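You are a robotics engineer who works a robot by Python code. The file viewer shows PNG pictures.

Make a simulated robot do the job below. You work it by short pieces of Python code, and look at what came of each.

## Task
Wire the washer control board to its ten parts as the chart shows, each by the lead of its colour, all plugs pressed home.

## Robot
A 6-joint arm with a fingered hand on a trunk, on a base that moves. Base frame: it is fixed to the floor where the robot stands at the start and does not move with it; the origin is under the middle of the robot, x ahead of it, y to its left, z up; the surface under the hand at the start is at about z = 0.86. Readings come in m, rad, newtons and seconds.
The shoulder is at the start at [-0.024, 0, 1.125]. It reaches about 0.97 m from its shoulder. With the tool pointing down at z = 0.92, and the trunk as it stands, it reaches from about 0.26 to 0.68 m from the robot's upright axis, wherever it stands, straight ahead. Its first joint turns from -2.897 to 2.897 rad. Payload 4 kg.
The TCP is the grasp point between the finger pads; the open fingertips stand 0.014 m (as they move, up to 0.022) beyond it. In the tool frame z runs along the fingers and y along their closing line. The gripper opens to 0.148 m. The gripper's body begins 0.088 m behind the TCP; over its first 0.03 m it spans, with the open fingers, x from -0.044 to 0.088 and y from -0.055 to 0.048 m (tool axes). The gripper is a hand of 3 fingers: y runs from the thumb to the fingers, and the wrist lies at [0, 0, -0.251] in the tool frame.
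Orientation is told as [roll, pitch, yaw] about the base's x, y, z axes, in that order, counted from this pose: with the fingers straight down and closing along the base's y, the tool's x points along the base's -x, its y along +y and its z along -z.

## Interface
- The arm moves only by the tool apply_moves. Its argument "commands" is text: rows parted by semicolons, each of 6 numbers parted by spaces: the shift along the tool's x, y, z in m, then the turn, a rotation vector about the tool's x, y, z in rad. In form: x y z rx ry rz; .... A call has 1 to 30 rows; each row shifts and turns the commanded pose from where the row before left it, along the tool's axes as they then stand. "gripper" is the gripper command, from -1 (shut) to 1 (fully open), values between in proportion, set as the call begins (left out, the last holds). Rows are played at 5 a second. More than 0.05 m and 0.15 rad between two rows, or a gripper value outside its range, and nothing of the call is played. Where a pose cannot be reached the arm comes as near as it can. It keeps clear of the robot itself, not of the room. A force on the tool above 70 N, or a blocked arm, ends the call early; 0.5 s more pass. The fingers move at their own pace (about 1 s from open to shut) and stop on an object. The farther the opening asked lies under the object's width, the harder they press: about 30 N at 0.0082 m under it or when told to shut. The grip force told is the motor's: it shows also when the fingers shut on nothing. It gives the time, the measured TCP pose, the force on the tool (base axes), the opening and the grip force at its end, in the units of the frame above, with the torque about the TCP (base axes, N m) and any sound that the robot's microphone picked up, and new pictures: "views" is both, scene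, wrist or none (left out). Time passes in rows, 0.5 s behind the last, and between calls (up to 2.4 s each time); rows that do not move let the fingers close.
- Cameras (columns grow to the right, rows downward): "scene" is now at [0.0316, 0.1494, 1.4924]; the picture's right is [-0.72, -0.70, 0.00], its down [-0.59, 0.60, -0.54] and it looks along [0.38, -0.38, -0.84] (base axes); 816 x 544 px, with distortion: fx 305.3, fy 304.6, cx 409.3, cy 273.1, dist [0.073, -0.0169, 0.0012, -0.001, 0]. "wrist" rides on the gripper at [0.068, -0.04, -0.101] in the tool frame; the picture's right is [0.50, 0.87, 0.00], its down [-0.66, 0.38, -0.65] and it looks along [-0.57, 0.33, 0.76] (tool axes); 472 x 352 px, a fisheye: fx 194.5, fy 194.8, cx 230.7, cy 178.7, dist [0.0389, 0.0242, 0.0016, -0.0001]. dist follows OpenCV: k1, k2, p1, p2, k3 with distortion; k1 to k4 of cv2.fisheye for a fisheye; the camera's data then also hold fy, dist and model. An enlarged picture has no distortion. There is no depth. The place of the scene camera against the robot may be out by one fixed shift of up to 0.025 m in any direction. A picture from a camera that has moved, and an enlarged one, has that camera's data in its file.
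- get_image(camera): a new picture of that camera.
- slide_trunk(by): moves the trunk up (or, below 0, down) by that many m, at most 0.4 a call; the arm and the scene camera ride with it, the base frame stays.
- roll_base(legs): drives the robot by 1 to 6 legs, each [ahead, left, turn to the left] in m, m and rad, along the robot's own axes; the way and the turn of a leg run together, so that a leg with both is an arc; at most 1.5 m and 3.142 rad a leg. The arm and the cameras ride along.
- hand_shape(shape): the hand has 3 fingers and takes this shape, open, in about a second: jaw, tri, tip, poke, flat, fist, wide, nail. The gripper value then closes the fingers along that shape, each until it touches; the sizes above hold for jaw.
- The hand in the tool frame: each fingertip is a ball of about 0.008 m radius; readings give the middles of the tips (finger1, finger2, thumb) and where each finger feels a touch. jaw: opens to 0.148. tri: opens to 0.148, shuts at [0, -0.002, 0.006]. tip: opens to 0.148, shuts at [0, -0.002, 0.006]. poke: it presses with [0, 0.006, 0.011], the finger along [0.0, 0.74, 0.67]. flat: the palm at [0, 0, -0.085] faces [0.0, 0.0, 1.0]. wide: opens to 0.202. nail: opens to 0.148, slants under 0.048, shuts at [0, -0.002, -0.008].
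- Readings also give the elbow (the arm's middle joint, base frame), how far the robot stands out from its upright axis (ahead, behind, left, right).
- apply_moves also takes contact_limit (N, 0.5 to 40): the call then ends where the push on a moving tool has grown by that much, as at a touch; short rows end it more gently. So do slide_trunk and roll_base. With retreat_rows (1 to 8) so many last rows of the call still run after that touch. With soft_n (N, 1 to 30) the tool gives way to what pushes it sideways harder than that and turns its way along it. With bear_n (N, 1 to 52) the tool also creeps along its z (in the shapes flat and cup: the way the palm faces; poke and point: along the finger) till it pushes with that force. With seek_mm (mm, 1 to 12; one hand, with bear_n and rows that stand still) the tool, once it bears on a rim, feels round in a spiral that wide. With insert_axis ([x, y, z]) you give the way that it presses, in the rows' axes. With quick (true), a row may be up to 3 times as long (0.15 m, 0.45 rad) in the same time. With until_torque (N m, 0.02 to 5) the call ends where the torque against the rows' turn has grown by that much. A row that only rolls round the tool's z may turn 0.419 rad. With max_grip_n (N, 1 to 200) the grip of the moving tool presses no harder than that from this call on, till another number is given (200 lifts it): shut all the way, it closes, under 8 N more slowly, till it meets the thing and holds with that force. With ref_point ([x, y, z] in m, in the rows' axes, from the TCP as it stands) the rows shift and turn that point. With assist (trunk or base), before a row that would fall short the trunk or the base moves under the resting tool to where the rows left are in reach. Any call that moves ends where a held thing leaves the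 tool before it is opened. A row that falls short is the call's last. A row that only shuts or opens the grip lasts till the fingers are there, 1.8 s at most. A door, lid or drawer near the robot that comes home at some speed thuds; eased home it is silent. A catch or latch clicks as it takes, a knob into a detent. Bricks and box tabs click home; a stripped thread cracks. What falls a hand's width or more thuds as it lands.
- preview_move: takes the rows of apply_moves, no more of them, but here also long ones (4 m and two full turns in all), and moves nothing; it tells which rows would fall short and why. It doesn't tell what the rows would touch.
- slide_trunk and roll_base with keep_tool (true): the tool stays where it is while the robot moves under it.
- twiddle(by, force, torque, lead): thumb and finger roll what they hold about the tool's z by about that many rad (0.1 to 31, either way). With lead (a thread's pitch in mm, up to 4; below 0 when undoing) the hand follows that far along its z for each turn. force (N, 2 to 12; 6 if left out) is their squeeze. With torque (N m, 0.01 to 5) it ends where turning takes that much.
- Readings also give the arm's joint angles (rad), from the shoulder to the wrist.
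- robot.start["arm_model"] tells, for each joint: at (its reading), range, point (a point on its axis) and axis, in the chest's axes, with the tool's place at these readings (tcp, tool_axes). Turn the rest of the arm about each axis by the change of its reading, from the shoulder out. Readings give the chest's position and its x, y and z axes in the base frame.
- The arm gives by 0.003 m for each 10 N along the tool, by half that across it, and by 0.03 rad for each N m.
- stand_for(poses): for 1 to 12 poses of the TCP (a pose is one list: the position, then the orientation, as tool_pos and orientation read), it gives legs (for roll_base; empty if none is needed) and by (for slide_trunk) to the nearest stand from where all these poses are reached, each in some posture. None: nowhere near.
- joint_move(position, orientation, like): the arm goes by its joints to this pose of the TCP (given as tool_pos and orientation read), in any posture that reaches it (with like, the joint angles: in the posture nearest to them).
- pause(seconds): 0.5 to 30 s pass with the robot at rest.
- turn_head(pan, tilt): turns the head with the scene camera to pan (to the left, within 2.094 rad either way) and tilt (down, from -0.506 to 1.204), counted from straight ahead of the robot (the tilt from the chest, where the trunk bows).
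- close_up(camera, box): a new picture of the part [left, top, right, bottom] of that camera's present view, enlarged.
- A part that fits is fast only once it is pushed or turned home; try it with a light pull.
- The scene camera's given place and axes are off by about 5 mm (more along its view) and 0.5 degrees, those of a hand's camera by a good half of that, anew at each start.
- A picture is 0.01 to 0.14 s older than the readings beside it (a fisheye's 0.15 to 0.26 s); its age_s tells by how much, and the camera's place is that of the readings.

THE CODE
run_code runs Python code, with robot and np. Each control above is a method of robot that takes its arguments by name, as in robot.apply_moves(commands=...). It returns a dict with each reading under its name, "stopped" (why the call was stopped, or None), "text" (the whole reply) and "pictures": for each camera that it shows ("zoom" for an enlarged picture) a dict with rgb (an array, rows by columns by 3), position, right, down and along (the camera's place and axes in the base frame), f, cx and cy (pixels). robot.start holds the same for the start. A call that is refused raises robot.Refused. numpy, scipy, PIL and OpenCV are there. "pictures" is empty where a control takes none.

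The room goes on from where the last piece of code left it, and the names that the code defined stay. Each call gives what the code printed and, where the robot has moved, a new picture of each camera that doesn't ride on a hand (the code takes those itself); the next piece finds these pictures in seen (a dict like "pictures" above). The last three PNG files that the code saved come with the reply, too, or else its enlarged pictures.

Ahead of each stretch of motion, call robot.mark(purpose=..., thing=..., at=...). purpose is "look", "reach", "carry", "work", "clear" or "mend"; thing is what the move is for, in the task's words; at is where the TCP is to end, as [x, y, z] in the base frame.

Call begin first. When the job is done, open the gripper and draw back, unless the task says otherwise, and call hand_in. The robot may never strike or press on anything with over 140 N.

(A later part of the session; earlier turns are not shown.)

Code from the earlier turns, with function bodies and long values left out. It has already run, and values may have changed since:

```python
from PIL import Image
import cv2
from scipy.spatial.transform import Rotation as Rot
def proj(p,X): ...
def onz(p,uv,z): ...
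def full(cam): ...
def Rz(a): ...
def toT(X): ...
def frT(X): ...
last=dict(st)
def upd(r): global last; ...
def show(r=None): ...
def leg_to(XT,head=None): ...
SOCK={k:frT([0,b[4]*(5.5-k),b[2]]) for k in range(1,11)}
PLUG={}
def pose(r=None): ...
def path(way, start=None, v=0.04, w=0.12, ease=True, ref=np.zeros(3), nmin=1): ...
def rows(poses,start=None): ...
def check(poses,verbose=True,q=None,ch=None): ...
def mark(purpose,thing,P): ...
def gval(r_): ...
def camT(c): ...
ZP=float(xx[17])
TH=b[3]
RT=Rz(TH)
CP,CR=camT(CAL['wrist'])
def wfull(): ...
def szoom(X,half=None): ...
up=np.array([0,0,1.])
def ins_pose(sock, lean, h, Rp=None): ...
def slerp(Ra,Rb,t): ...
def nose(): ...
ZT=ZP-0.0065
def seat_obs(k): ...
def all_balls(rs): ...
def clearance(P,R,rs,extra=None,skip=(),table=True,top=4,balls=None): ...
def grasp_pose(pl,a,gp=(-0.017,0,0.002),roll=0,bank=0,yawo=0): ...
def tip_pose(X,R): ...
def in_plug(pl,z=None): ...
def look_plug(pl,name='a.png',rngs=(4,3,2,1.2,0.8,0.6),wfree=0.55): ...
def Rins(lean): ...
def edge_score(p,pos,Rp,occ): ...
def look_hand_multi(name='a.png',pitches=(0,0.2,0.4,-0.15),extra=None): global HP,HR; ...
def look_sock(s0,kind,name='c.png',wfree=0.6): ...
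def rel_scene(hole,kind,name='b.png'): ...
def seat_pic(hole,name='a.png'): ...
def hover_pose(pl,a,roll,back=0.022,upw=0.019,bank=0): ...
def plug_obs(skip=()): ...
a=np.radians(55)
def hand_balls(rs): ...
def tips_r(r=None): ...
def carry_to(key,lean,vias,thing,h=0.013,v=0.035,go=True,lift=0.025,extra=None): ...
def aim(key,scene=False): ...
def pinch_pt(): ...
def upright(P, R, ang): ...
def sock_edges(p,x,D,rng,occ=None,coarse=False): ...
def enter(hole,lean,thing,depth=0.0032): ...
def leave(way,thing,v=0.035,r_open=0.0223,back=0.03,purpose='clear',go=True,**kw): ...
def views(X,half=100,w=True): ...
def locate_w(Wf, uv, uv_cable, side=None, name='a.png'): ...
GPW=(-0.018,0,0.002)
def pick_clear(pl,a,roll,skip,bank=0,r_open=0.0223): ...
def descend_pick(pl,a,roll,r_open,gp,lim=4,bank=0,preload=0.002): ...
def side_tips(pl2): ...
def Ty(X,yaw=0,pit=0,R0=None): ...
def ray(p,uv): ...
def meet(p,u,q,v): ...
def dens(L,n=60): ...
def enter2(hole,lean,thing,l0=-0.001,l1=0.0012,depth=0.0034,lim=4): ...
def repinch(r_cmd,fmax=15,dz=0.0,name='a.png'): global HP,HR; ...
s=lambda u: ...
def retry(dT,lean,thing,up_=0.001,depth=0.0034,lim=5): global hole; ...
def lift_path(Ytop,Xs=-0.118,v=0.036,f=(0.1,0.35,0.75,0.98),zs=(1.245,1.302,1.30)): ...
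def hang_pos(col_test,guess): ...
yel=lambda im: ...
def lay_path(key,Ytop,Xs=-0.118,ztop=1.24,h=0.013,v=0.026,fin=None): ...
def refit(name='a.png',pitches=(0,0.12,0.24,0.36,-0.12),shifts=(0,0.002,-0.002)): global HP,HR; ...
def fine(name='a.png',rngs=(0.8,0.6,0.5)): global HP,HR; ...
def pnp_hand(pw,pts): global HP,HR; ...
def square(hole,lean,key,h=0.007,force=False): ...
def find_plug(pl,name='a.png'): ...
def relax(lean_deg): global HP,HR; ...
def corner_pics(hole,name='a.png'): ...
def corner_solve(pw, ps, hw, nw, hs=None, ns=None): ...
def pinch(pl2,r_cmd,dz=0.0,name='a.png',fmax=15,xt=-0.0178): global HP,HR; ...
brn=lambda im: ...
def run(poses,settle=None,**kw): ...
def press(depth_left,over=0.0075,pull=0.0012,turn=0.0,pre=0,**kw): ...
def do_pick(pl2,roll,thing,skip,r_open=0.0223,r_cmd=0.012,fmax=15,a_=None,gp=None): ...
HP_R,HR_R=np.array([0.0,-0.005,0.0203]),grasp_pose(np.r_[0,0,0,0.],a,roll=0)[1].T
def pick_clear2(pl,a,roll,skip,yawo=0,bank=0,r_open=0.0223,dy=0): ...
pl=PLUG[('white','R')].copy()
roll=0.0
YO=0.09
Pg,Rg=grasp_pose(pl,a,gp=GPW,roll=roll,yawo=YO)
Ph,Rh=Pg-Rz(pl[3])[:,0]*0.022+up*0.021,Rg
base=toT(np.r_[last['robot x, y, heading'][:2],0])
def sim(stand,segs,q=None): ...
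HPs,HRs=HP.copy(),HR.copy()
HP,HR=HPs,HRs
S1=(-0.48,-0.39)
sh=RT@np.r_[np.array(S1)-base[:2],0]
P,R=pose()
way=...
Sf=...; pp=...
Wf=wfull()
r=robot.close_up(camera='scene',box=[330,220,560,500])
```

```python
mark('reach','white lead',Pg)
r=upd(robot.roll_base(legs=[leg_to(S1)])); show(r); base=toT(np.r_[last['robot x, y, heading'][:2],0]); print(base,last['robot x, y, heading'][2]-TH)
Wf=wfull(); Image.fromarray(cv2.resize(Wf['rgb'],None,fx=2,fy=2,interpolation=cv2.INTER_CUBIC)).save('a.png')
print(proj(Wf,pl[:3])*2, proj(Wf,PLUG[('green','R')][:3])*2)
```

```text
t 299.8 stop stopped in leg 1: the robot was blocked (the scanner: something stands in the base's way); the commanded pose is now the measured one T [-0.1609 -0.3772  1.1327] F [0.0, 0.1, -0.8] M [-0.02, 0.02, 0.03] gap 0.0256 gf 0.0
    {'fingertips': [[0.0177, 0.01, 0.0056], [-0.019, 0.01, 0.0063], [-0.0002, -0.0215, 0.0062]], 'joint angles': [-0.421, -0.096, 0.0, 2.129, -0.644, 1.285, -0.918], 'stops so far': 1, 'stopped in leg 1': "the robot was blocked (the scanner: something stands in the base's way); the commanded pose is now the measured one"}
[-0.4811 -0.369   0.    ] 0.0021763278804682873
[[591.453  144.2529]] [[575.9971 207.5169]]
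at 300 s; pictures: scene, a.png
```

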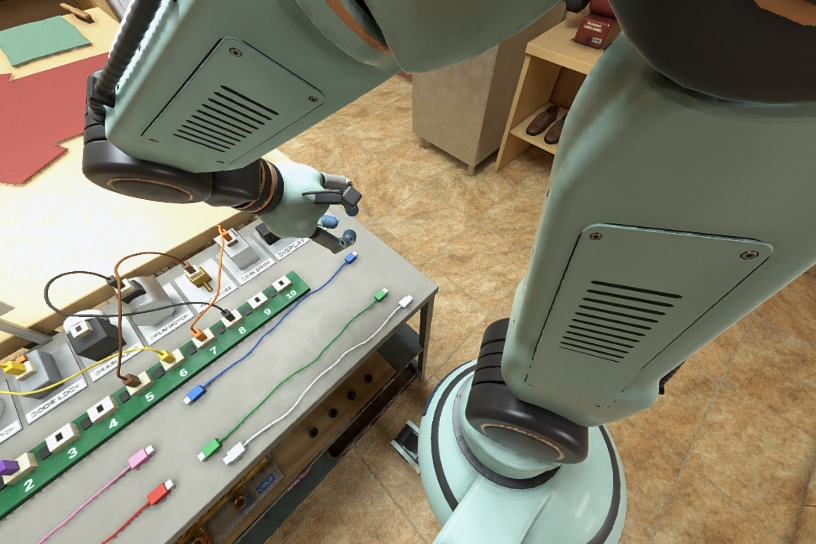

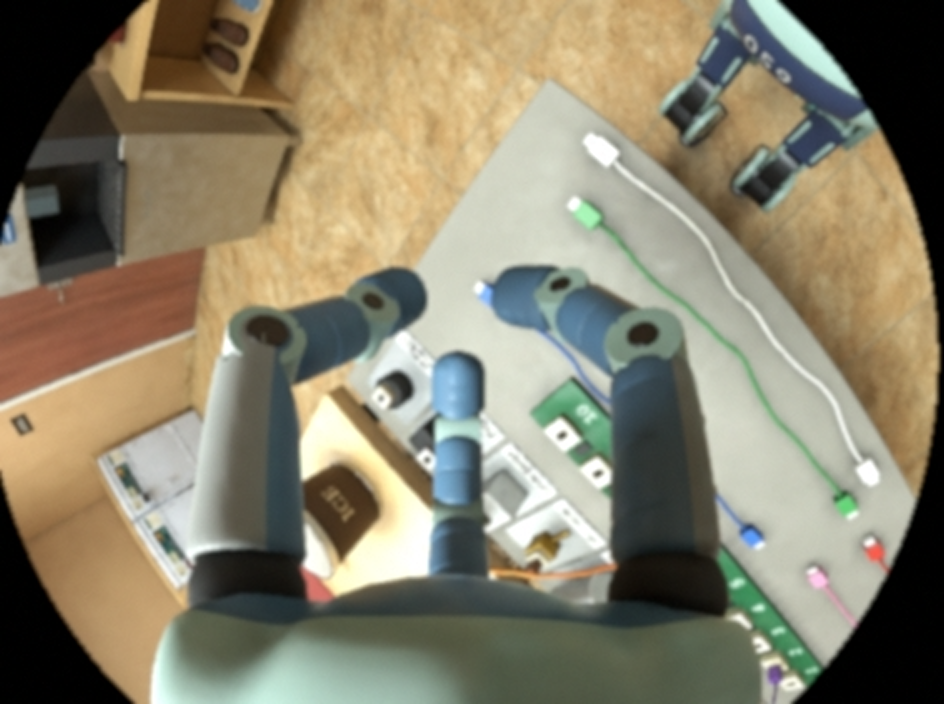

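```python
plw=locate_w(Wf,(602,149),(630,175),side=False,name=None); print((plw[:3]-pl[:3])@RT,plw[3]-pl[3])
pl=np.r_[plw[:3],pl[3]]
Pg,Rg=grasp_pose(pl,a,gp=GPW,roll=roll,yawo=YO); Ph,Rh=Pg-Rz(pl[3])[:,0]*0.022+up*0.021,Rg; P,R=pose()
pp=path([(frT([-0.21,-0.405,1.02]),slerp(R,Rh,0.65)),(Ph+up*0.03-Rz(pl[3])[:,0]*0.002,Rh),(Ph,Rh)],v=0.035); Q,e=check(pp+[(Pg,Rg)]); r=robot.preview_move(commands='; '.join(rows(pp+[(Pg,Rg)]))); print(r['text'][:200])
if 'would fall short' not in r: run(pp); pl2=find_plug(pl)
```

```text
side False [-0.2333 -0.4527  0.8667] yaw -1.576 score 37
Traceback (most recent call last):
  File "code194", line 1, in <module>
    plw=locate_w(Wf,(602,149),(630,175),side=False,name=None); print((plw[:3]-pl[:3])@RT,plw[3]-pl[3])
  File "code78", line 9, in locate_w
    setdim(best[1]); Image.fromarray(draw(best[3],best[2][:3],Rz(best[2][3]),half=150,scale=2)).save(name); return best[2]
                     ~~~~~~~~~~~~~~~~~~~~~~~~~~~~~~~~~~~~~~~~~~~~~~~~~~~~~~~~~~~~~~~~~~~~~~~~~~~~~~~^^^^^^
ValueError: unknown file extension:
at 300 s; pictures: 759_zoom.png
```

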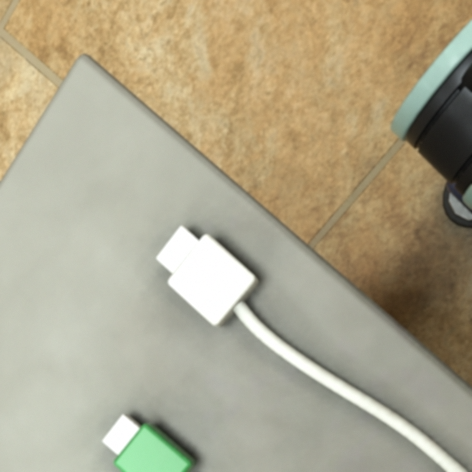

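```python
plw=locate_w(Wf,(602,149),(630,175),side=False,name='b.png'); print((plw[:3]-pl[:3])@RT,plw[3]-pl[3])
pl=np.r_[plw[:3],pl[3]]
Pg,Rg=grasp_pose(pl,a,gp=GPW,roll=roll,yawo=YO); Ph,Rh=Pg-Rz(pl[3])[:,0]*0.022+up*0.021,Rg; P,R=pose()
pp=path([(frT([-0.21,-0.405,1.02]),slerp(R,Rh,0.65)),(Ph+up*0.03-Rz(pl[3])[:,0]*0.002,Rh),(Ph,Rh)],v=0.035); Q,e=check(pp+[(Pg,Rg)]); r=robot.preview_move(commands='; '.join(rows(pp+[(Pg,Rg)]))); print(r['text'][:200])
if 'would fall short' not in r: run(pp); pl2=find_plug(pl)
```

```text
side False [-0.2333 -0.4527  0.8667] yaw -1.576 score 37
[-0.0022  0.0001  0.    ] 0.002884653298331319
n 11 ikerr 0.0000 max dq [0.07 0.13 0.   0.08 0.11 0.04 0.14] end q [-0.48  0.65  0.    2.48 -1.25  0.98  0.14] min|q6| 0.98
every row is in reach
fingertips at the last pose, as now bent (base frame): [[0.217, -0.64, 0.867], [0.252, -0.647, 0.867], [0.231, -0.661, 0.893]]
t 302.3 stop None T [-0.2316 -0.4135  0.9013] F [-0.5, -0.1, 1.1] M [0.01, -0.02, 0.04] gap 0.0256 gf 0.1
    {'mean force': [-0.02, -0.31, 0.03], 'fingertips': [[0.0177, 0.01, 0.0056], [-0.019, 0.01, 0.0063], [-0.0002, -0.0215, 0.0062]], 'joint angles': [-0.55, 0.574, 0.0, 2.463, -1.127, 1.016, 0.045], "joints allow a turn about the tool's z of": [2.967, -2.967], 'stops so far': 1}
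score 50.399999999999984 [0.0019 0.0035 0.    ]
plug moved by [-0.0003  0.0004  0.0004] 0.001 fit 0.051 free dz 0.0006 0.041 | T [-0.2317 -0.4488  0.8671] yaw -1.582
at 302 s; pictures: scene, b.png, a.png
```

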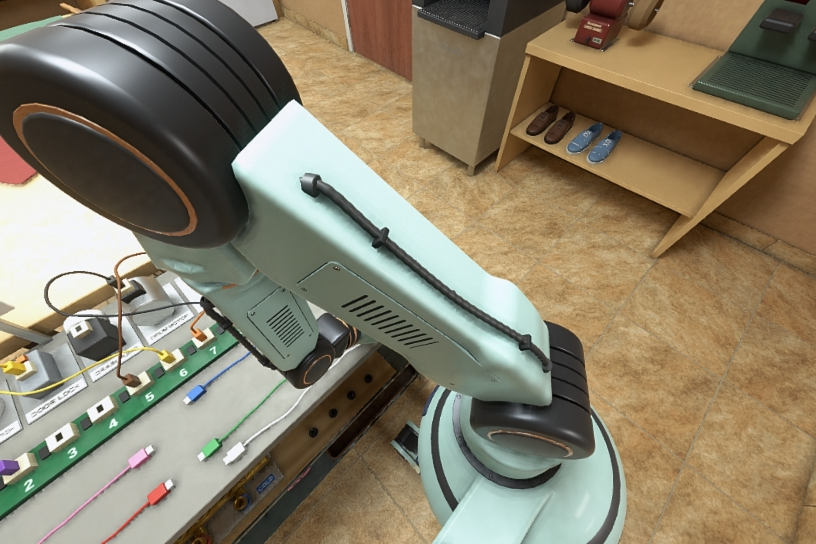

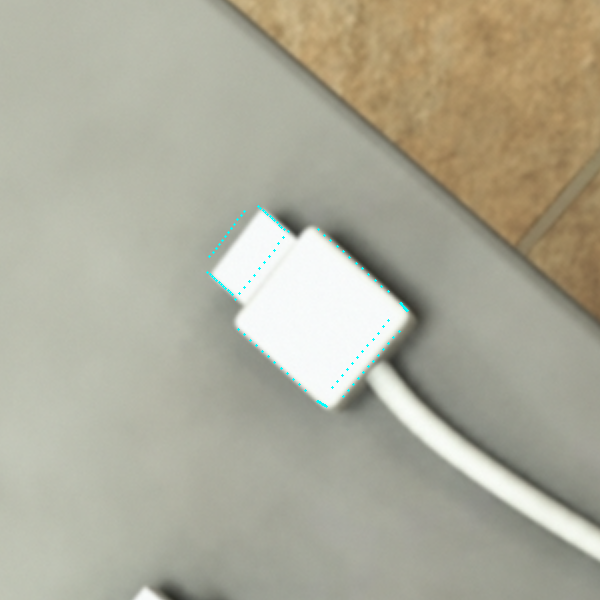

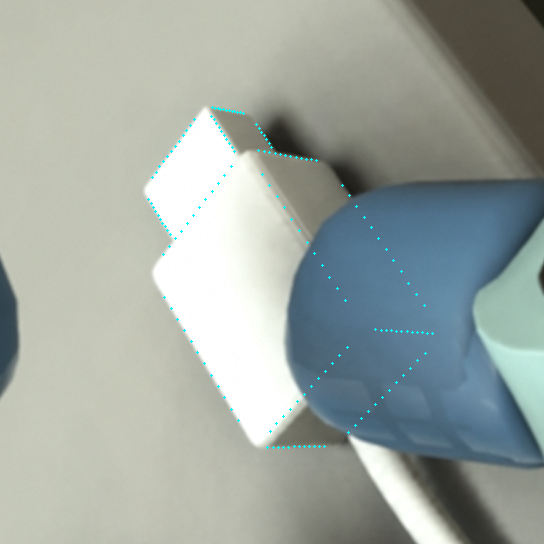

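```python
def descend_pick(pl,a,roll,r_open,gp,lim=4,bank=0,preload=0.002,yawo=0,back=0.005):
    Pg,Rg=grasp_pose(pl,a,gp=gp,roll=roll,bank=bank,yawo=yawo); n=Rz(pl[3])[:,0]
    pp=path([(Pg-n*back+up*0.013,Rg),(Pg+up*0.006,Rg)],v=0.007,ease=False)+[(Pg+up*d,Rg) for d in (0.004,0.0025,0.001,-0.0005,-0.002,-0.0035)]
    pp.append((pp[-1][0]-up*preload,Rg))
    r=run(pp,contact_limit=lim,retreat_rows=1,gripper=gval(r_open)); P,R=pose(); print('off target',(P-Pg)@RT,'tips z',[round(float((P+R@t)[2]-ZT),4) for t in np.array(r['fingertips'])])
    return Pg,Rg
Pg,Rg=descend_pick(pl2,a,roll,0.021,np.array(GPW)+[0.0005,0,0],yawo=YO,back=0.001)
pl3=look_plug(pl2); print(side_tips(pl3))
```

```text
t 305.8 stop None T [-0.2318 -0.4315  0.8804] F [0.4, 1.1, 7.1] M [-0.01, -0.04, 0.06] gap 0.0262 gf 0.0
    {'fingertips': [[0.0176, 0.0094, 0.0047], [-0.018, 0.0092, 0.0069], [-0.0002, -0.0215, 0.0062]], 'touch': [[0.0211, 0.0169, 0.0113], [-0.0205, 0.0159, 0.0102], None], 'joint angles': [-0.494, 0.641, 0.0, 2.473, -1.23, 0.983, 0.129], "joints allow a turn about the tool's z of": [2.793, -3.142], 'a touch in row 10; it went on from row 11': '', 'stops so far': 1}
off target [-0.0004  0.0008  0.0011] tips z [0.0098, 0.0087, 0.0342]
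plug moved by [ 0.0002 -0.0003  0.0005] 0.007 fit 0.077 free dz 0.0012 0.024 | T [-0.2315 -0.4491  0.8676] yaw -1.575
[[-0.0188  0.0176  0.0013]
 [-0.0176 -0.0181  0.0025]]
at 306 s; pictures: scene, a.png
```

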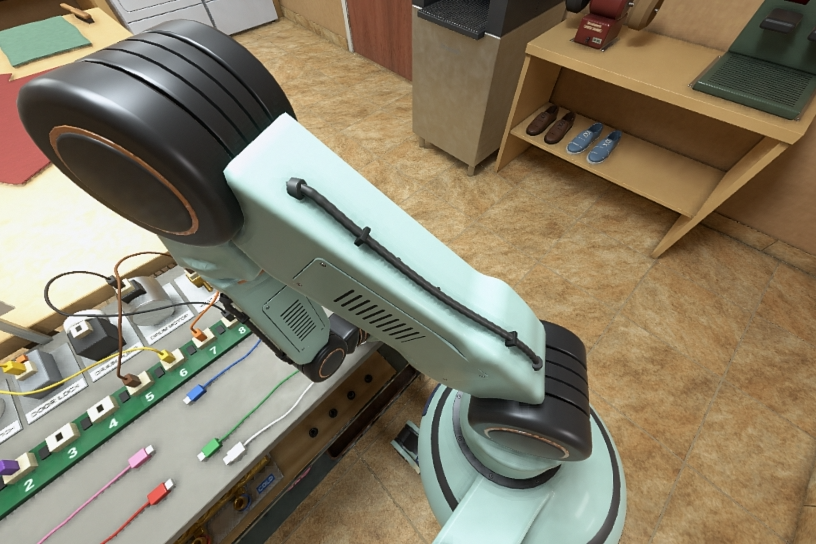

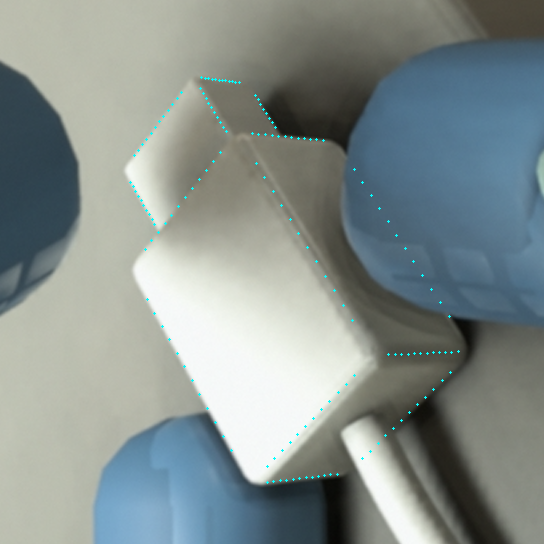

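```python
pinch(pl3,0.012,dz=-0.001); relax(35)
wv=[((-0.215,-0.40,0.98),0.08),((-0.17,-0.335,1.115),0.3),((-0.09,-0.33,1.155),0.5),((0.03,-0.355,1.11),0.8),((0.13,-0.358,1.03),1.0)]
pp=carry_to('display',-1,wv,'white lead',h=0.012,go=False); r=robot.preview_move(commands='; '.join(rows(pp)[:30])); print(r['text'][:150])
```

```text
t 307.1 stop None T [-0.2313 -0.4318  0.8784] F [0.1, -0.2, 0.2] M [0.01, 0.0, 0.0] gap 0.016 gf 14.9
    {'mean force': [0.34, 0.38, 1.37], 'fingertips': [[0.0148, 0.0034, 0.0055], [-0.0134, 0.0027, 0.004], [0.0, -0.0073, 0.001]], 'touch': [[0.0095, 0.0024, 0.0046], [-0.0089, 0.0027, 0.0041], [-0.0002, -0.0016, 0.0057]], 'joint angles': [-0.469, 0.651, 0.0, 2.426, -1.154, 0.988, 0.093], "joints allow a turn about the tool's z of": [2.793, -2.967], 'stops so far': 1}
in hand shift [ 0.0001  0.     -0.     -0.0001  0.0014  0.0019] fit 0.021 score 35
   lean 39.6 deg
   tip [-0.0164 -0.0143  0.0038] touch [-0.0166 -0.009   0.005 ]
   tip [-0.0181  0.0139  0.0043] touch [-0.0178  0.0094  0.0044]
   tip [-0.0136  0.001   0.0144] touch [-0.0136  0.0009  0.007 ]
[ 0.0009 -0.0048  0.0206]
lean 35.000055240345596
n 22 ikerr 0.0000 max dq [0.1  0.13 0.   0.12 0.14 0.05 0.17] end q [ 0.2   0.91  0.    0.99  0.65  1.31 -2.06] min|q6| 0.99
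path clear (26.7, 'display_s', 77) seat [(5.8, 'display_s', 77), (16.5, 'display', 70), (33.5, 'buzzer_s', 61)]
  wrist [ 0.1523 -0.5031  1.1656] cam [ 0.0843 -0.454   1.0197] maxX fingers 0.202 low 0.945 tilt 35.0
every row is in reach
fingertips at the last pose, as now bent (base frame): [[0.612, -0.663, 0.955], [0.64, -0.67, 0.956], [0.625, -0.676, 0.953]]
at 307 s; pictures: scene, a.png
```

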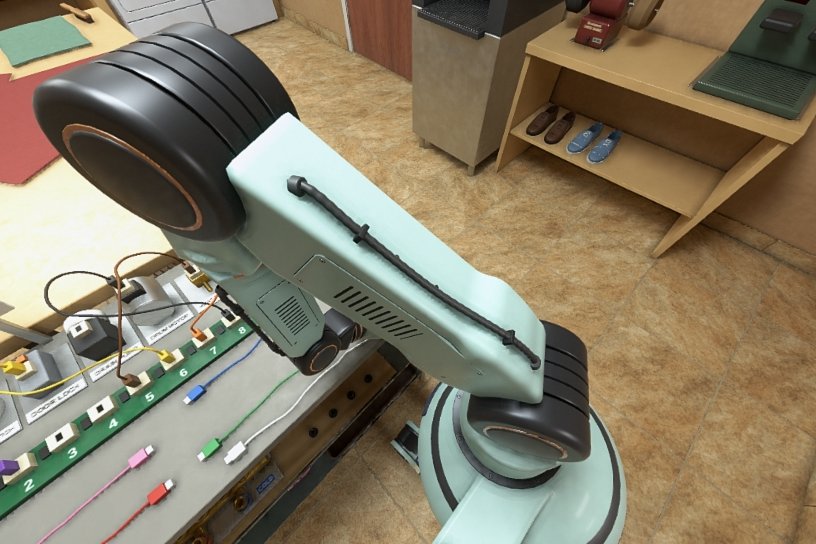

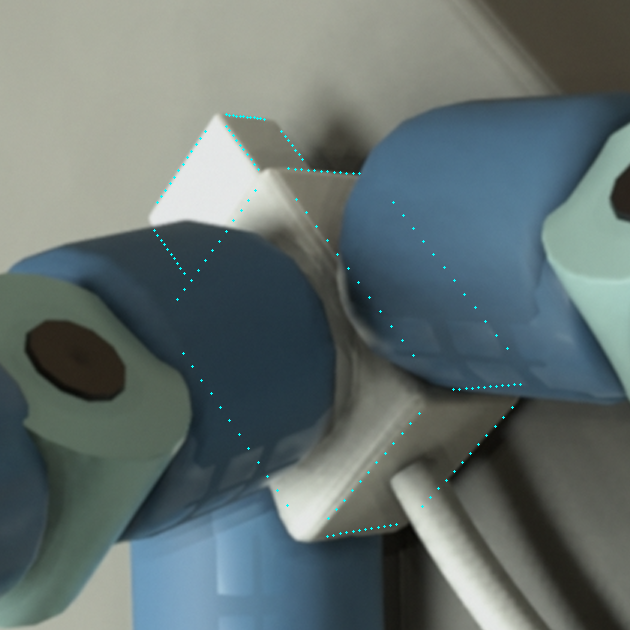

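```python
pp=carry_to('display',-1,wv,'white lead',h=0.014,v=0.03)
refit(pitches=(0,0.12,-0.12),shifts=(0,)); hole=look_sock(SOCK['display'],'part'); print(toT(hole)); P,R=pose(); print(Rot.from_matrix(ins_pose(hole,-1,0)[1]@R.T).magnitude())
```

```text
n 25 ikerr 0.0000 max dq [0.09 0.12 0.   0.11 0.13 0.04 0.14] end q [ 0.2   0.9   0.    0.99  0.65  1.32 -2.06] min|q6| 0.99
path clear (28.7, 'display_s', 77) seat [(5.8, 'display_s', 77), (16.5, 'display', 70), (33.5, 'buzzer_s', 61)]
  wrist [ 0.1523 -0.5031  1.1676] cam [ 0.0843 -0.454   1.0217] maxX fingers 0.202 low 0.947 tilt 35.0
t 312.9 stop None T [ 0.1515 -0.3586  0.9582] F [0.0, 0.7, 0.1] M [0.0, -0.01, -0.04] gap 0.0152 gf 15.5
    {'mean force': [0.35, 0.02, 0.07], 'fingertips': [[0.0143, 0.0042, 0.0047], [-0.0126, 0.0039, 0.0053], [0.0004, -0.0057, 0.0009]], 'touch': [[0.0081, 0.0042, 0.0047], [-0.0084, 0.0038, 0.0054], [-0.0009, -0.0017, 0.0047]], 'joint angles': [0.202, 0.899, 0.0, 1.009, 0.649, 1.302, -2.066], "joints allow a turn about the tool's z of": [5.061, -0.873], 'stops so far': 1}
in hand shift [-0.0002 -0.0001  0.0003 -0.002   0.001  -0.0015] fit 0.033 score 26
   lean 35.1 deg
   tip [-0.0168 -0.0138  0.002 ] touch [-0.017  -0.0076  0.0019]
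   tip [-0.0173  0.0131  0.0015] touch [-0.017   0.0089  0.0016]
   tip [-0.0148  0.0004  0.0121] touch [-0.0141  0.0016  0.0066]
socket shift [ 0.0003 -0.0014  0.    ] yaw -0.000 fit 0.047 | free [ 0.0014  0.0002 -0.0015] 0.006 [8 8 8 8] | nose-hole [-0.0032 -0.0009  0.012 ]
[ 0.1537 -0.35    0.9183]
0.026807503068561035
at 313 s; pictures: scene, a.png, c.png
```

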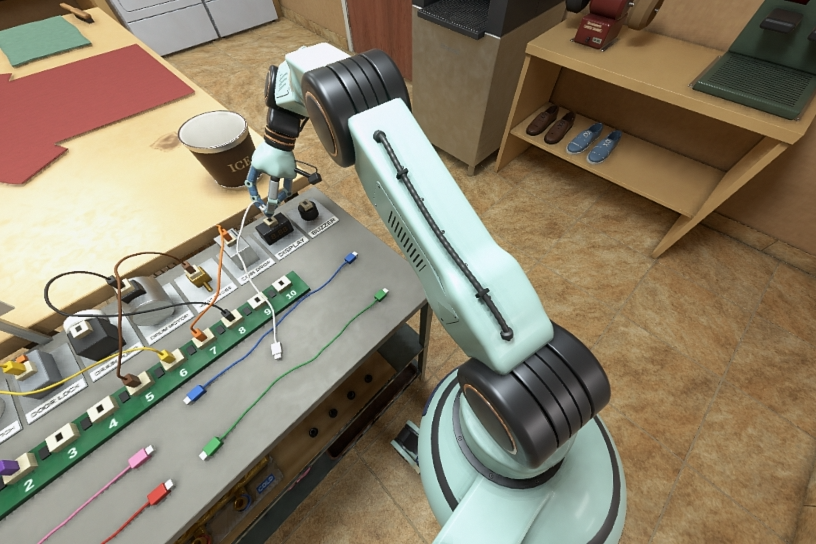

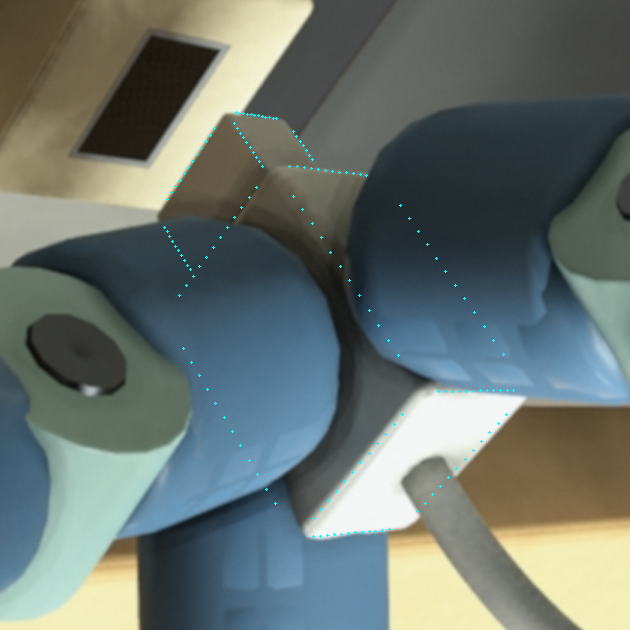

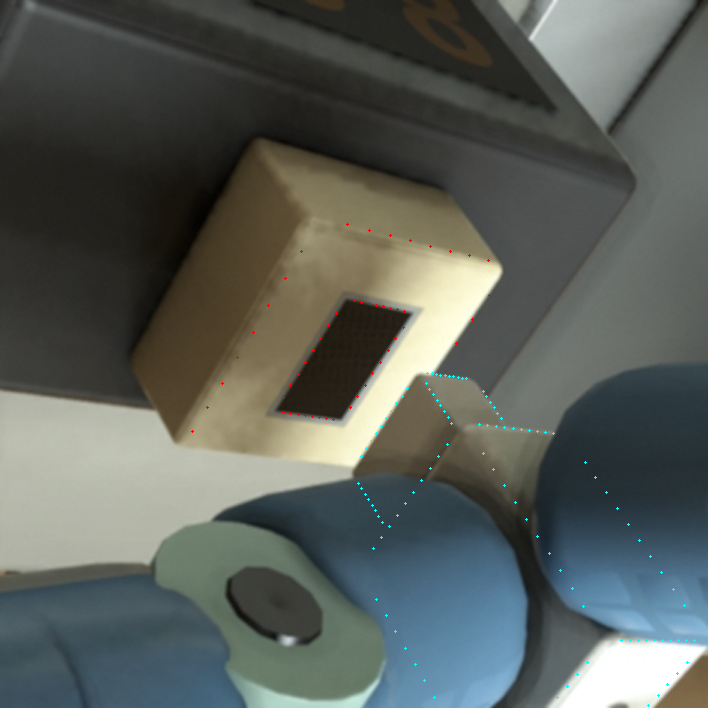

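```python
def near(hole,thing,h=0.0022):
    P,R=pose(); d=hole+up*h-nose(); lat=d*[1,1,0]; n=max(2,int(np.ceil(-d[2]/0.0045)))
    pp=[(P+lat*min(1,(i+1)/(n-1 if n>2 else 1))+up*d[2]*(i+1)/n,R) for i in range(n)]
    mark('work',thing,P+d-up*(h+0.0075)); run(pp,settle=2); print((nose()-hole)@RT); return corner_pics(hole)
h2=rel_scene(hole,'part',name=None); print((h2-hole)@RT)
if np.linalg.norm(h2-hole)<0.002: hole=(hole+h2)/2
pw,ps=near(hole,'white lead')
```

```text
scene fits 0.21 0.05 wrist [-0.0032 -0.0009  0.012 ] joint [-0.0033 -0.0011  0.0123] scene resid [-0.0001  0.     -0.0001]
[ 0.0001  0.0002 -0.0002]
t 314.0 stop None T [ 0.1543 -0.3584  0.9491] F [0.0, 0.1, -0.9] M [0.02, -0.01, 0.01] gap 0.0146 gf 14.6
    {'mean force': [-0.37, -0.21, -0.55], 'fingertips': [[0.0143, 0.0042, 0.0047], [-0.0126, 0.0039, 0.0053], [0.0005, -0.0053, 0.0021]], 'touch': [[0.0085, 0.0036, 0.0052], [-0.0094, 0.0043, 0.0058], [0.0004, -0.0014, 0.0055]], 'joint angles': [0.201, 0.92, 0.0, 0.993, 0.651, 1.297, -2.066], "joints allow a turn about the tool's z of": [5.061, -0.873], 'stops so far': 1}
[-0.0005 -0.0008  0.003 ]
at 314 s; pictures: scene, a.png
```

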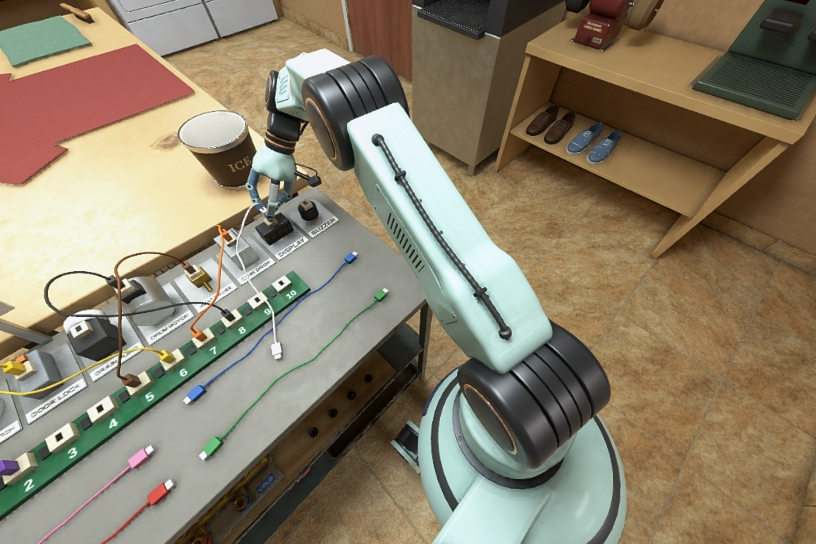

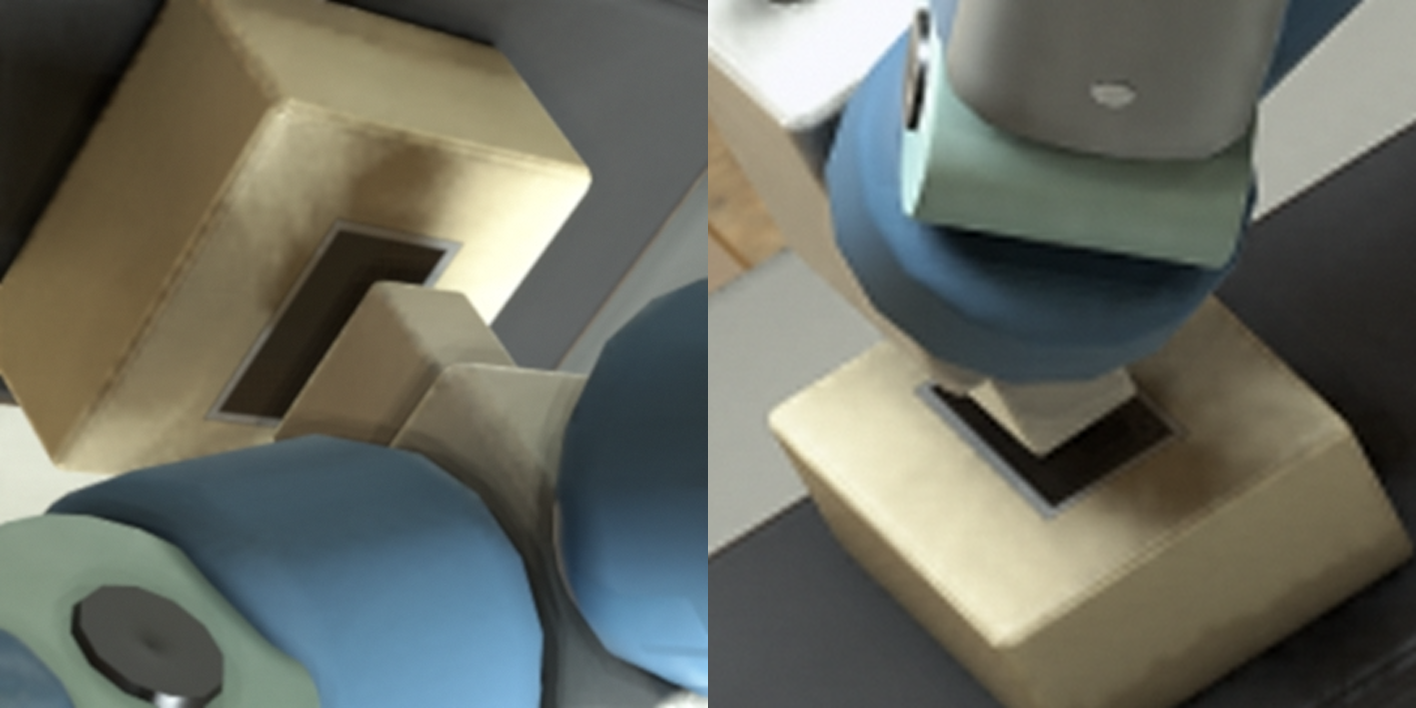

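```python
d1=corner_solve(pw,ps,(447,250),(466,293),(1054,506),(1042,457)); d2=corner_solve(pw,ps,(340,230),(374,281),(1173,431),(1138,396))
d=(d1+d2)/2-np.array([0.0008,0,0]); print(d*1000)
def go_in(d,thing,depth=0.003,lim=4):
    # d: nose minus hole (T frame), from the pictures
    global hole
    P,R=pose(); lat=-RT@np.r_[d[:2],0]; hole=nose()-RT@d
    hs=[h for h in (0.0025,0.001) if h<d[2]-0.0005]+[-0.0002,-0.0013,-0.0023]+[-depth]*3
    r=run([(P+lat+up*(h-d[2]),R) for h in ([d[2]-0.0004]+hs)],contact_limit=lim); print((nose()-hole)@RT); seat_pic(hole)
if abs(d[:2]).max()<0.002: go_in(d,'white lead')
```

```text
wrist [2.6198 3.5359 0.    ] scene [ 3.8641 -1.5833  0.    ] height 3.562514030505922 -> [ 0.0789 -0.7957  3.5625]
wrist [2.8643 4.5751 0.    ] scene [ 3.8961 -0.0561  0.    ] height 3.3553753704180416 -> [0.4085 0.7449 3.3554]
[-0.5563 -0.0254  3.4589]
t 316.0 stop None T [ 0.1537 -0.356   0.9449] F [1.5, -1.1, 1.6] M [-0.01, 0.0, 0.01] gap 0.0146 gf 15.5
    {'mean force': [0.57, -0.83, 2.03], 'fingertips': [[0.0143, 0.0042, 0.0047], [-0.0126, 0.0039, 0.0053], [-0.0005, -0.007, 0.0021]], 'touch': [[0.0096, 0.0044, 0.0048], [-0.0081, 0.004, 0.0054], [0.0009, -0.0019, 0.0061]], 'joint angles': [0.199, 0.927, 0.0, 0.995, 0.653, 1.288, -2.072], "joints allow a turn about the tool's z of": [5.061, -0.873], 'stops so far': 1}
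[-0.0011  0.0024 -0.0008]
at 316 s; pictures: scene, a.png
```

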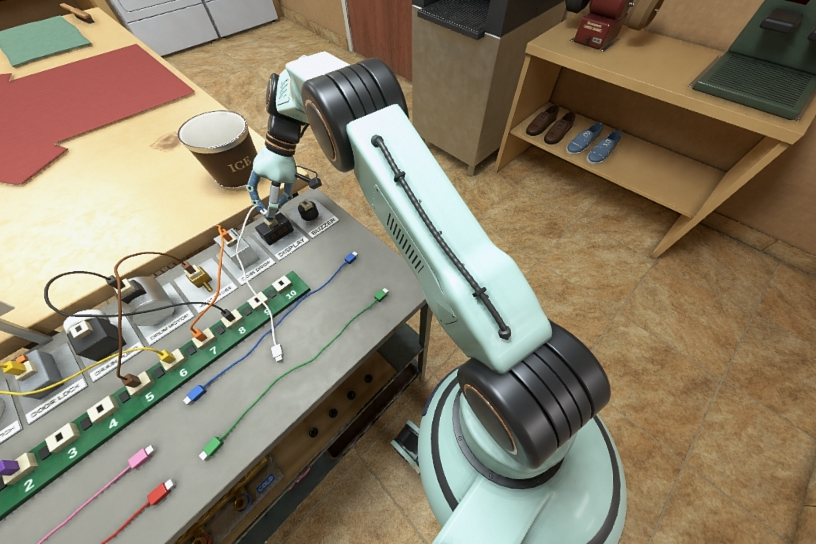

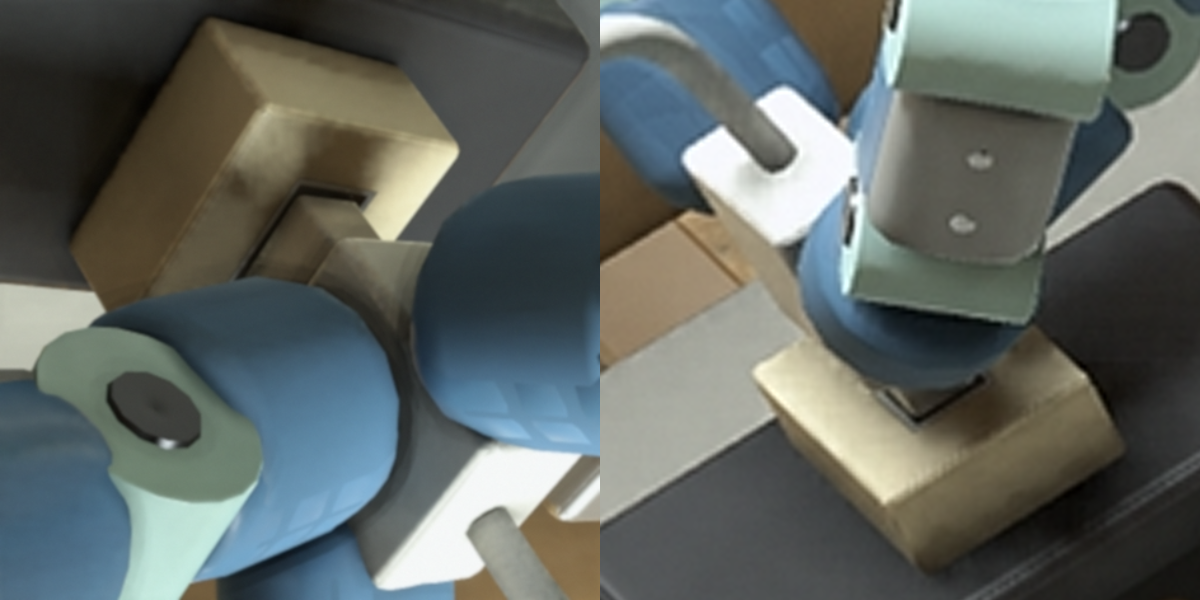

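```python
r=press(0.0054,over=0.008,pull=0.0022,turn=np.radians(6)); seat_pic(hole)
Sf=full('scene'); u=np.array([277,353]); ps=szoom(onz(Sf,u,0.868)[0],30); Image.fromarray(ps['rgb']).save('b.png')
```

```text
t 318.8 stop None T [ 0.1545 -0.3555  0.9382] F [-0.5, 0.4, -6.3] M [-0.01, 0.01, -0.01] gap 0.0155 gf 15.4
    {'mean force': [0.45, -0.09, -5.46], 'fingertips': [[0.0148, 0.0038, 0.0041], [-0.0135, 0.0031, 0.0031], [0.0004, -0.0064, 0.0005]], 'touch': [[0.0091, 0.0029, 0.0047], [-0.007, 0.0033, 0.0045], [-0.0003, -0.0007, 0.003]], 'joint angles': [0.166, 0.902, 0.0, 1.021, 0.559, 1.229, -2.016], "joints allow a turn about the tool's z of": [4.887, -0.873], 'heard': 'snap', 'stops so far': 1}
sunk [ 0.0008  0.0004 -0.0067]
at 319 s; pictures: scene, a.png, b.png
```

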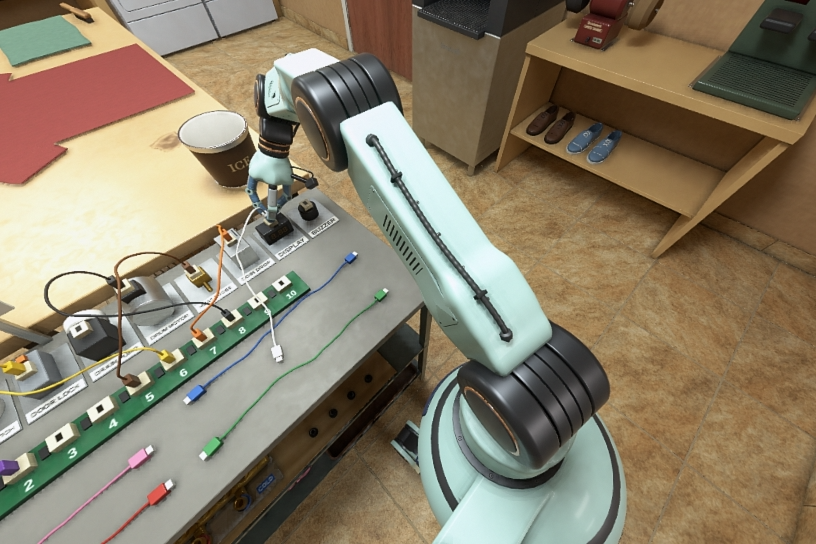

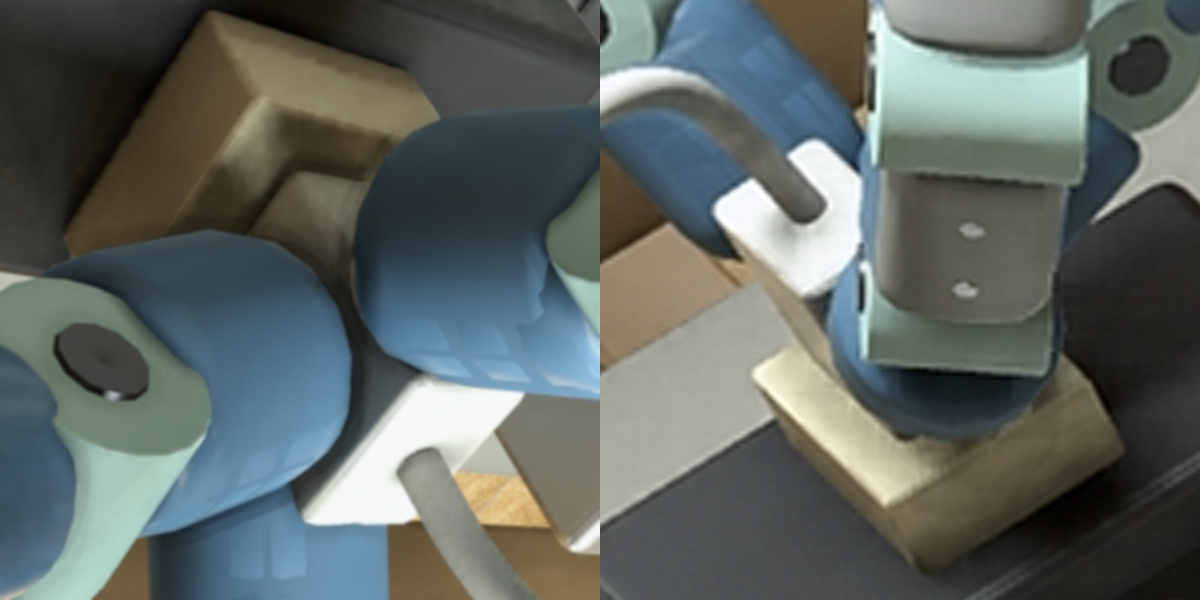

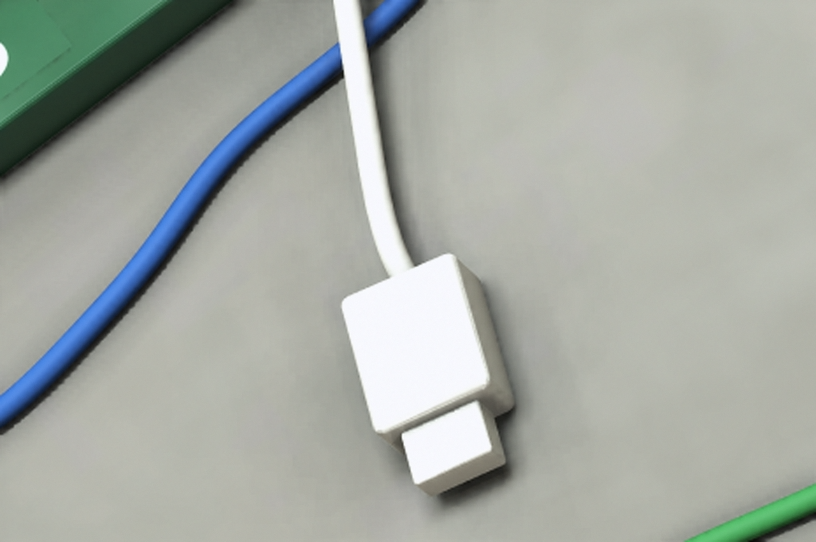

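```python
seat_obs('display'); PLUG.pop(('white','R'))
A=onz(ps,np.array([[343,300],[453,254],[378,433],[490,385]]),ZT+0.013); f_=A[2:].mean(0); e=f_-A[:2].mean(0); print(np.linalg.norm(e),np.linalg.norm(A[0]-A[1]))
pl=np.r_[f_[:2],ZP,np.arctan2(e[1],e[0])]; print(toT(pl[:3]),pl[3]-TH); PLUG[('white','L')]=pl.copy(); roll=0.0
print(pick_clear2(pl,a,0,[('white','L')]))
P,R=pose(); Ph,Rh=hover_pose(pl,a,roll,back=0.026,upw=0.028); n=Rz(pl[3])[:,0]
way=[(frT([0.10,-0.385,1.06]),slerp(R,Rh,0.1)),(frT([-0.03,-0.32,1.08]),slerp(R,Rh,0.5)),(Ph+up*0.06-n*0.005,slerp(R,Rh,0.93)),(Ph,Rh)]
pp=leave(way,'white lead',go=False)
print('wrist',toT(Ph-Rh[:,2]*0.251),'cam',toT(Ph+Rh@CP))
```

```text
0.02327060522824672 0.017126553485014333
[-0.1357 -0.1689  0.8667] 2.8103459332319076
[(5.9, 'board', 9), (15.1, 'plug_8', 78), (98.4, 'blueL', 18)]
n 25 ikerr 0.0000 max dq [0.04 0.09 0.   0.06 0.05 0.04 0.14] end q [-0.19  0.94  0.    1.31  0.41  1.64  0.38] min|q6| 1.23
path clear (10.3, 'plug_8', 6)
wrist [ 0.0993 -0.2498  1.0509] cam [-0.0136 -0.1363  0.9989]
at 319 s; pictures: none, as the robot has not moved
```

```python
Ph,Rh=hover_pose(pl,a,roll,back=0.018,upw=0.026)
way=[(frT([0.10,-0.385,1.06]),slerp(R,Rh,0.1)),(frT([-0.04,-0.32,1.08]),slerp(R,Rh,0.5)),(Ph+up*0.06+n*0.008,slerp(R,Rh,0.93)),(Ph,Rh)]
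pp=leave(way,'white lead',purpose='reach'); pl2=find_plug(pl); print(pick_clear2(pl2,a,0,[('white','L')]))
```

```text
n 25 ikerr 0.0000 max dq [0.04 0.09 0.   0.06 0.05 0.04 0.14] end q [-0.2   0.93  0.    1.34  0.41  1.62  0.37] min|q6| 1.23
path clear (14.5, 'plug_8', 5)
t 324.3 stop None T [-0.1028 -0.1818  0.9061] F [-0.3, 0.3, -0.3] M [0.03, -0.02, 0.01] gap 0.028 gf 0.0
    {'mean force': [0.7, 0.62, -0.24], 'fingertips': [[0.02, 0.0105, 0.0063], [-0.0195, 0.0112, 0.0066], [-0.0004, -0.0218, 0.0059]], 'joint angles': [-0.201, 0.92, 0.0, 1.346, 0.41, 1.62, 0.37], "joints allow a turn about the tool's z of": [2.618, -3.316], 'stops so far': 1}
score 45.75469815853549 [ 0.0009 -0.0008  0.    ]
plug moved by [-0.0001 -0.     -0.0001] -0.001 fit 0.033 free dz -0.0002 0.032 | T [-0.1349 -0.1698  0.8666] yaw 2.816
[(5.4, 'board', 9), (14.9, 'plug_8', 78), (99.0, 'blueL', 18)]
at 324 s; pictures: scene, a.png
```

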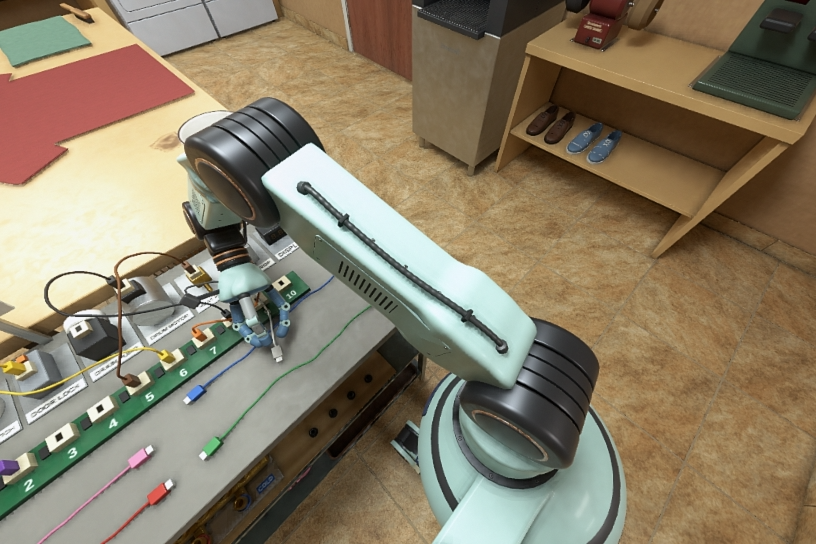

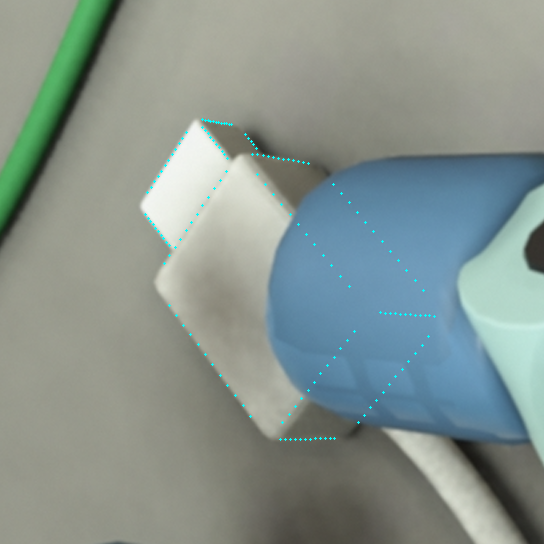

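```python
pl3=do_pick(pl2,0.0,'white lead',[('white','L')]); relax(35)
vias=[((-0.125,-0.178,0.96),0.12),((-0.11,-0.195,1.0),0.5),((-0.07,-0.215,0.985),0.88),((-0.025,-0.22,0.95),1.0)]
pp=carry_to(9,-1,vias,'white lead',h=0.014,go=False); r=robot.preview_move(commands='; '.join(rows(pp)[:30])); print(r['text'][:150])
```

```text
[(5.4, 'board', 9), (14.9, 'plug_8', 78), (np.float64(99.0), 'blueL', 0)]
t 327.8 stop None T [-0.1181 -0.1759  0.8787] F [0.4, -1.2, 5.4] M [0.01, -0.04, -0.06] gap 0.0284 gf 0.1
    {'fingertips': [[0.0165, 0.0089, 0.0061], [-0.0184, 0.0106, 0.0048], [-0.0004, -0.0218, 0.0059]], 'touch': [[0.0205, 0.0168, 0.0107], [-0.0215, 0.0175, 0.0098], None], 'joint angles': [-0.216, 0.946, 0.0, 1.389, 0.415, 1.552, 0.346], "joints allow a turn about the tool's z of": [2.618, -3.316], 'a touch in row 10; it went on from row 11': '', 'stops so far': 1}
off target [ 0.0008 -0.0007 -0.0001] tips z [0.0077, 0.0071, 0.0329]
plug moved by [ 0.0006  0.0007 -0.0003] 0.003 fit 0.052 free dz -0.0006 0.03 | T [-0.1343 -0.1691  0.8663] yaw 2.819
[[-0.0198  0.0197  0.001 ]
 [-0.0177 -0.0152  0.0016]]
t 328.9 stop None T [-0.1196 -0.1752  0.8768] F [0.2, -0.2, 0.2] M [-0.01, 0.0, -0.01] gap 0.0121 gf 15.3
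    {'mean force': [0.2, -0.39, 1.07], 'fingertips': [[0.0153, 0.0037, 0.0054], [-0.0148, 0.0034, 0.005], [-0.0002, -0.0068, 0.0031]], 'touch': [[0.0091, 0.0036, 0.0056], [-0.0085, 0.0045, 0.0048], [0.0, -0.001, 0.006]], 'joint angles': [-0.218, 0.951, 0.0, 1.391, 0.415, 1.545, 0.346], "joints allow a turn about the tool's z of": [2.618, -3.316], 'stops so far': 1}
in hand shift [ 0.0002  0.0001 -0.0002  0.001  -0.0017  0.0012] fit 0.027 score 32
   lean 37.1 deg
   tip [-0.0182 -0.0149  0.0049] touch [-0.018  -0.0087  0.0046]
   tip [-0.0183  0.0152  0.0041] touch [-0.0191  0.0089  0.0036]
   tip [-0.0137  0.001   0.014 ] touch [-0.0149  0.0006  0.0076]
[ 0.0003 -0.0039  0.0225]
lean 35.0020240850302
n 24 ikerr 0.0000 max dq [0.03 0.09 0.   0.09 0.09 0.06 0.2 ] end q [-0.01  0.57  0.    1.79  0.84  0.87 -2.23] min|q6| 0.85
path clear (28.2, 's9', 77) seat [(5.2, 's9', 77), (6.9, 's10', 70), (15.1, 'c9', 74)]
  wrist [ 0.0072 -0.3642  1.1358] cam [-0.0658 -0.3153  0.9922] maxX fingers 0.052 low 0.915 tilt 35.0
every row is in reach
fingertips at the last pose, as now bent (base frame): [[0.504, -0.489, 0.928], [0.533, -0.495, 0.928], [0.517, -0.502, 0.925]]
at 329 s; pictures: scene, b.png, a.png
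```

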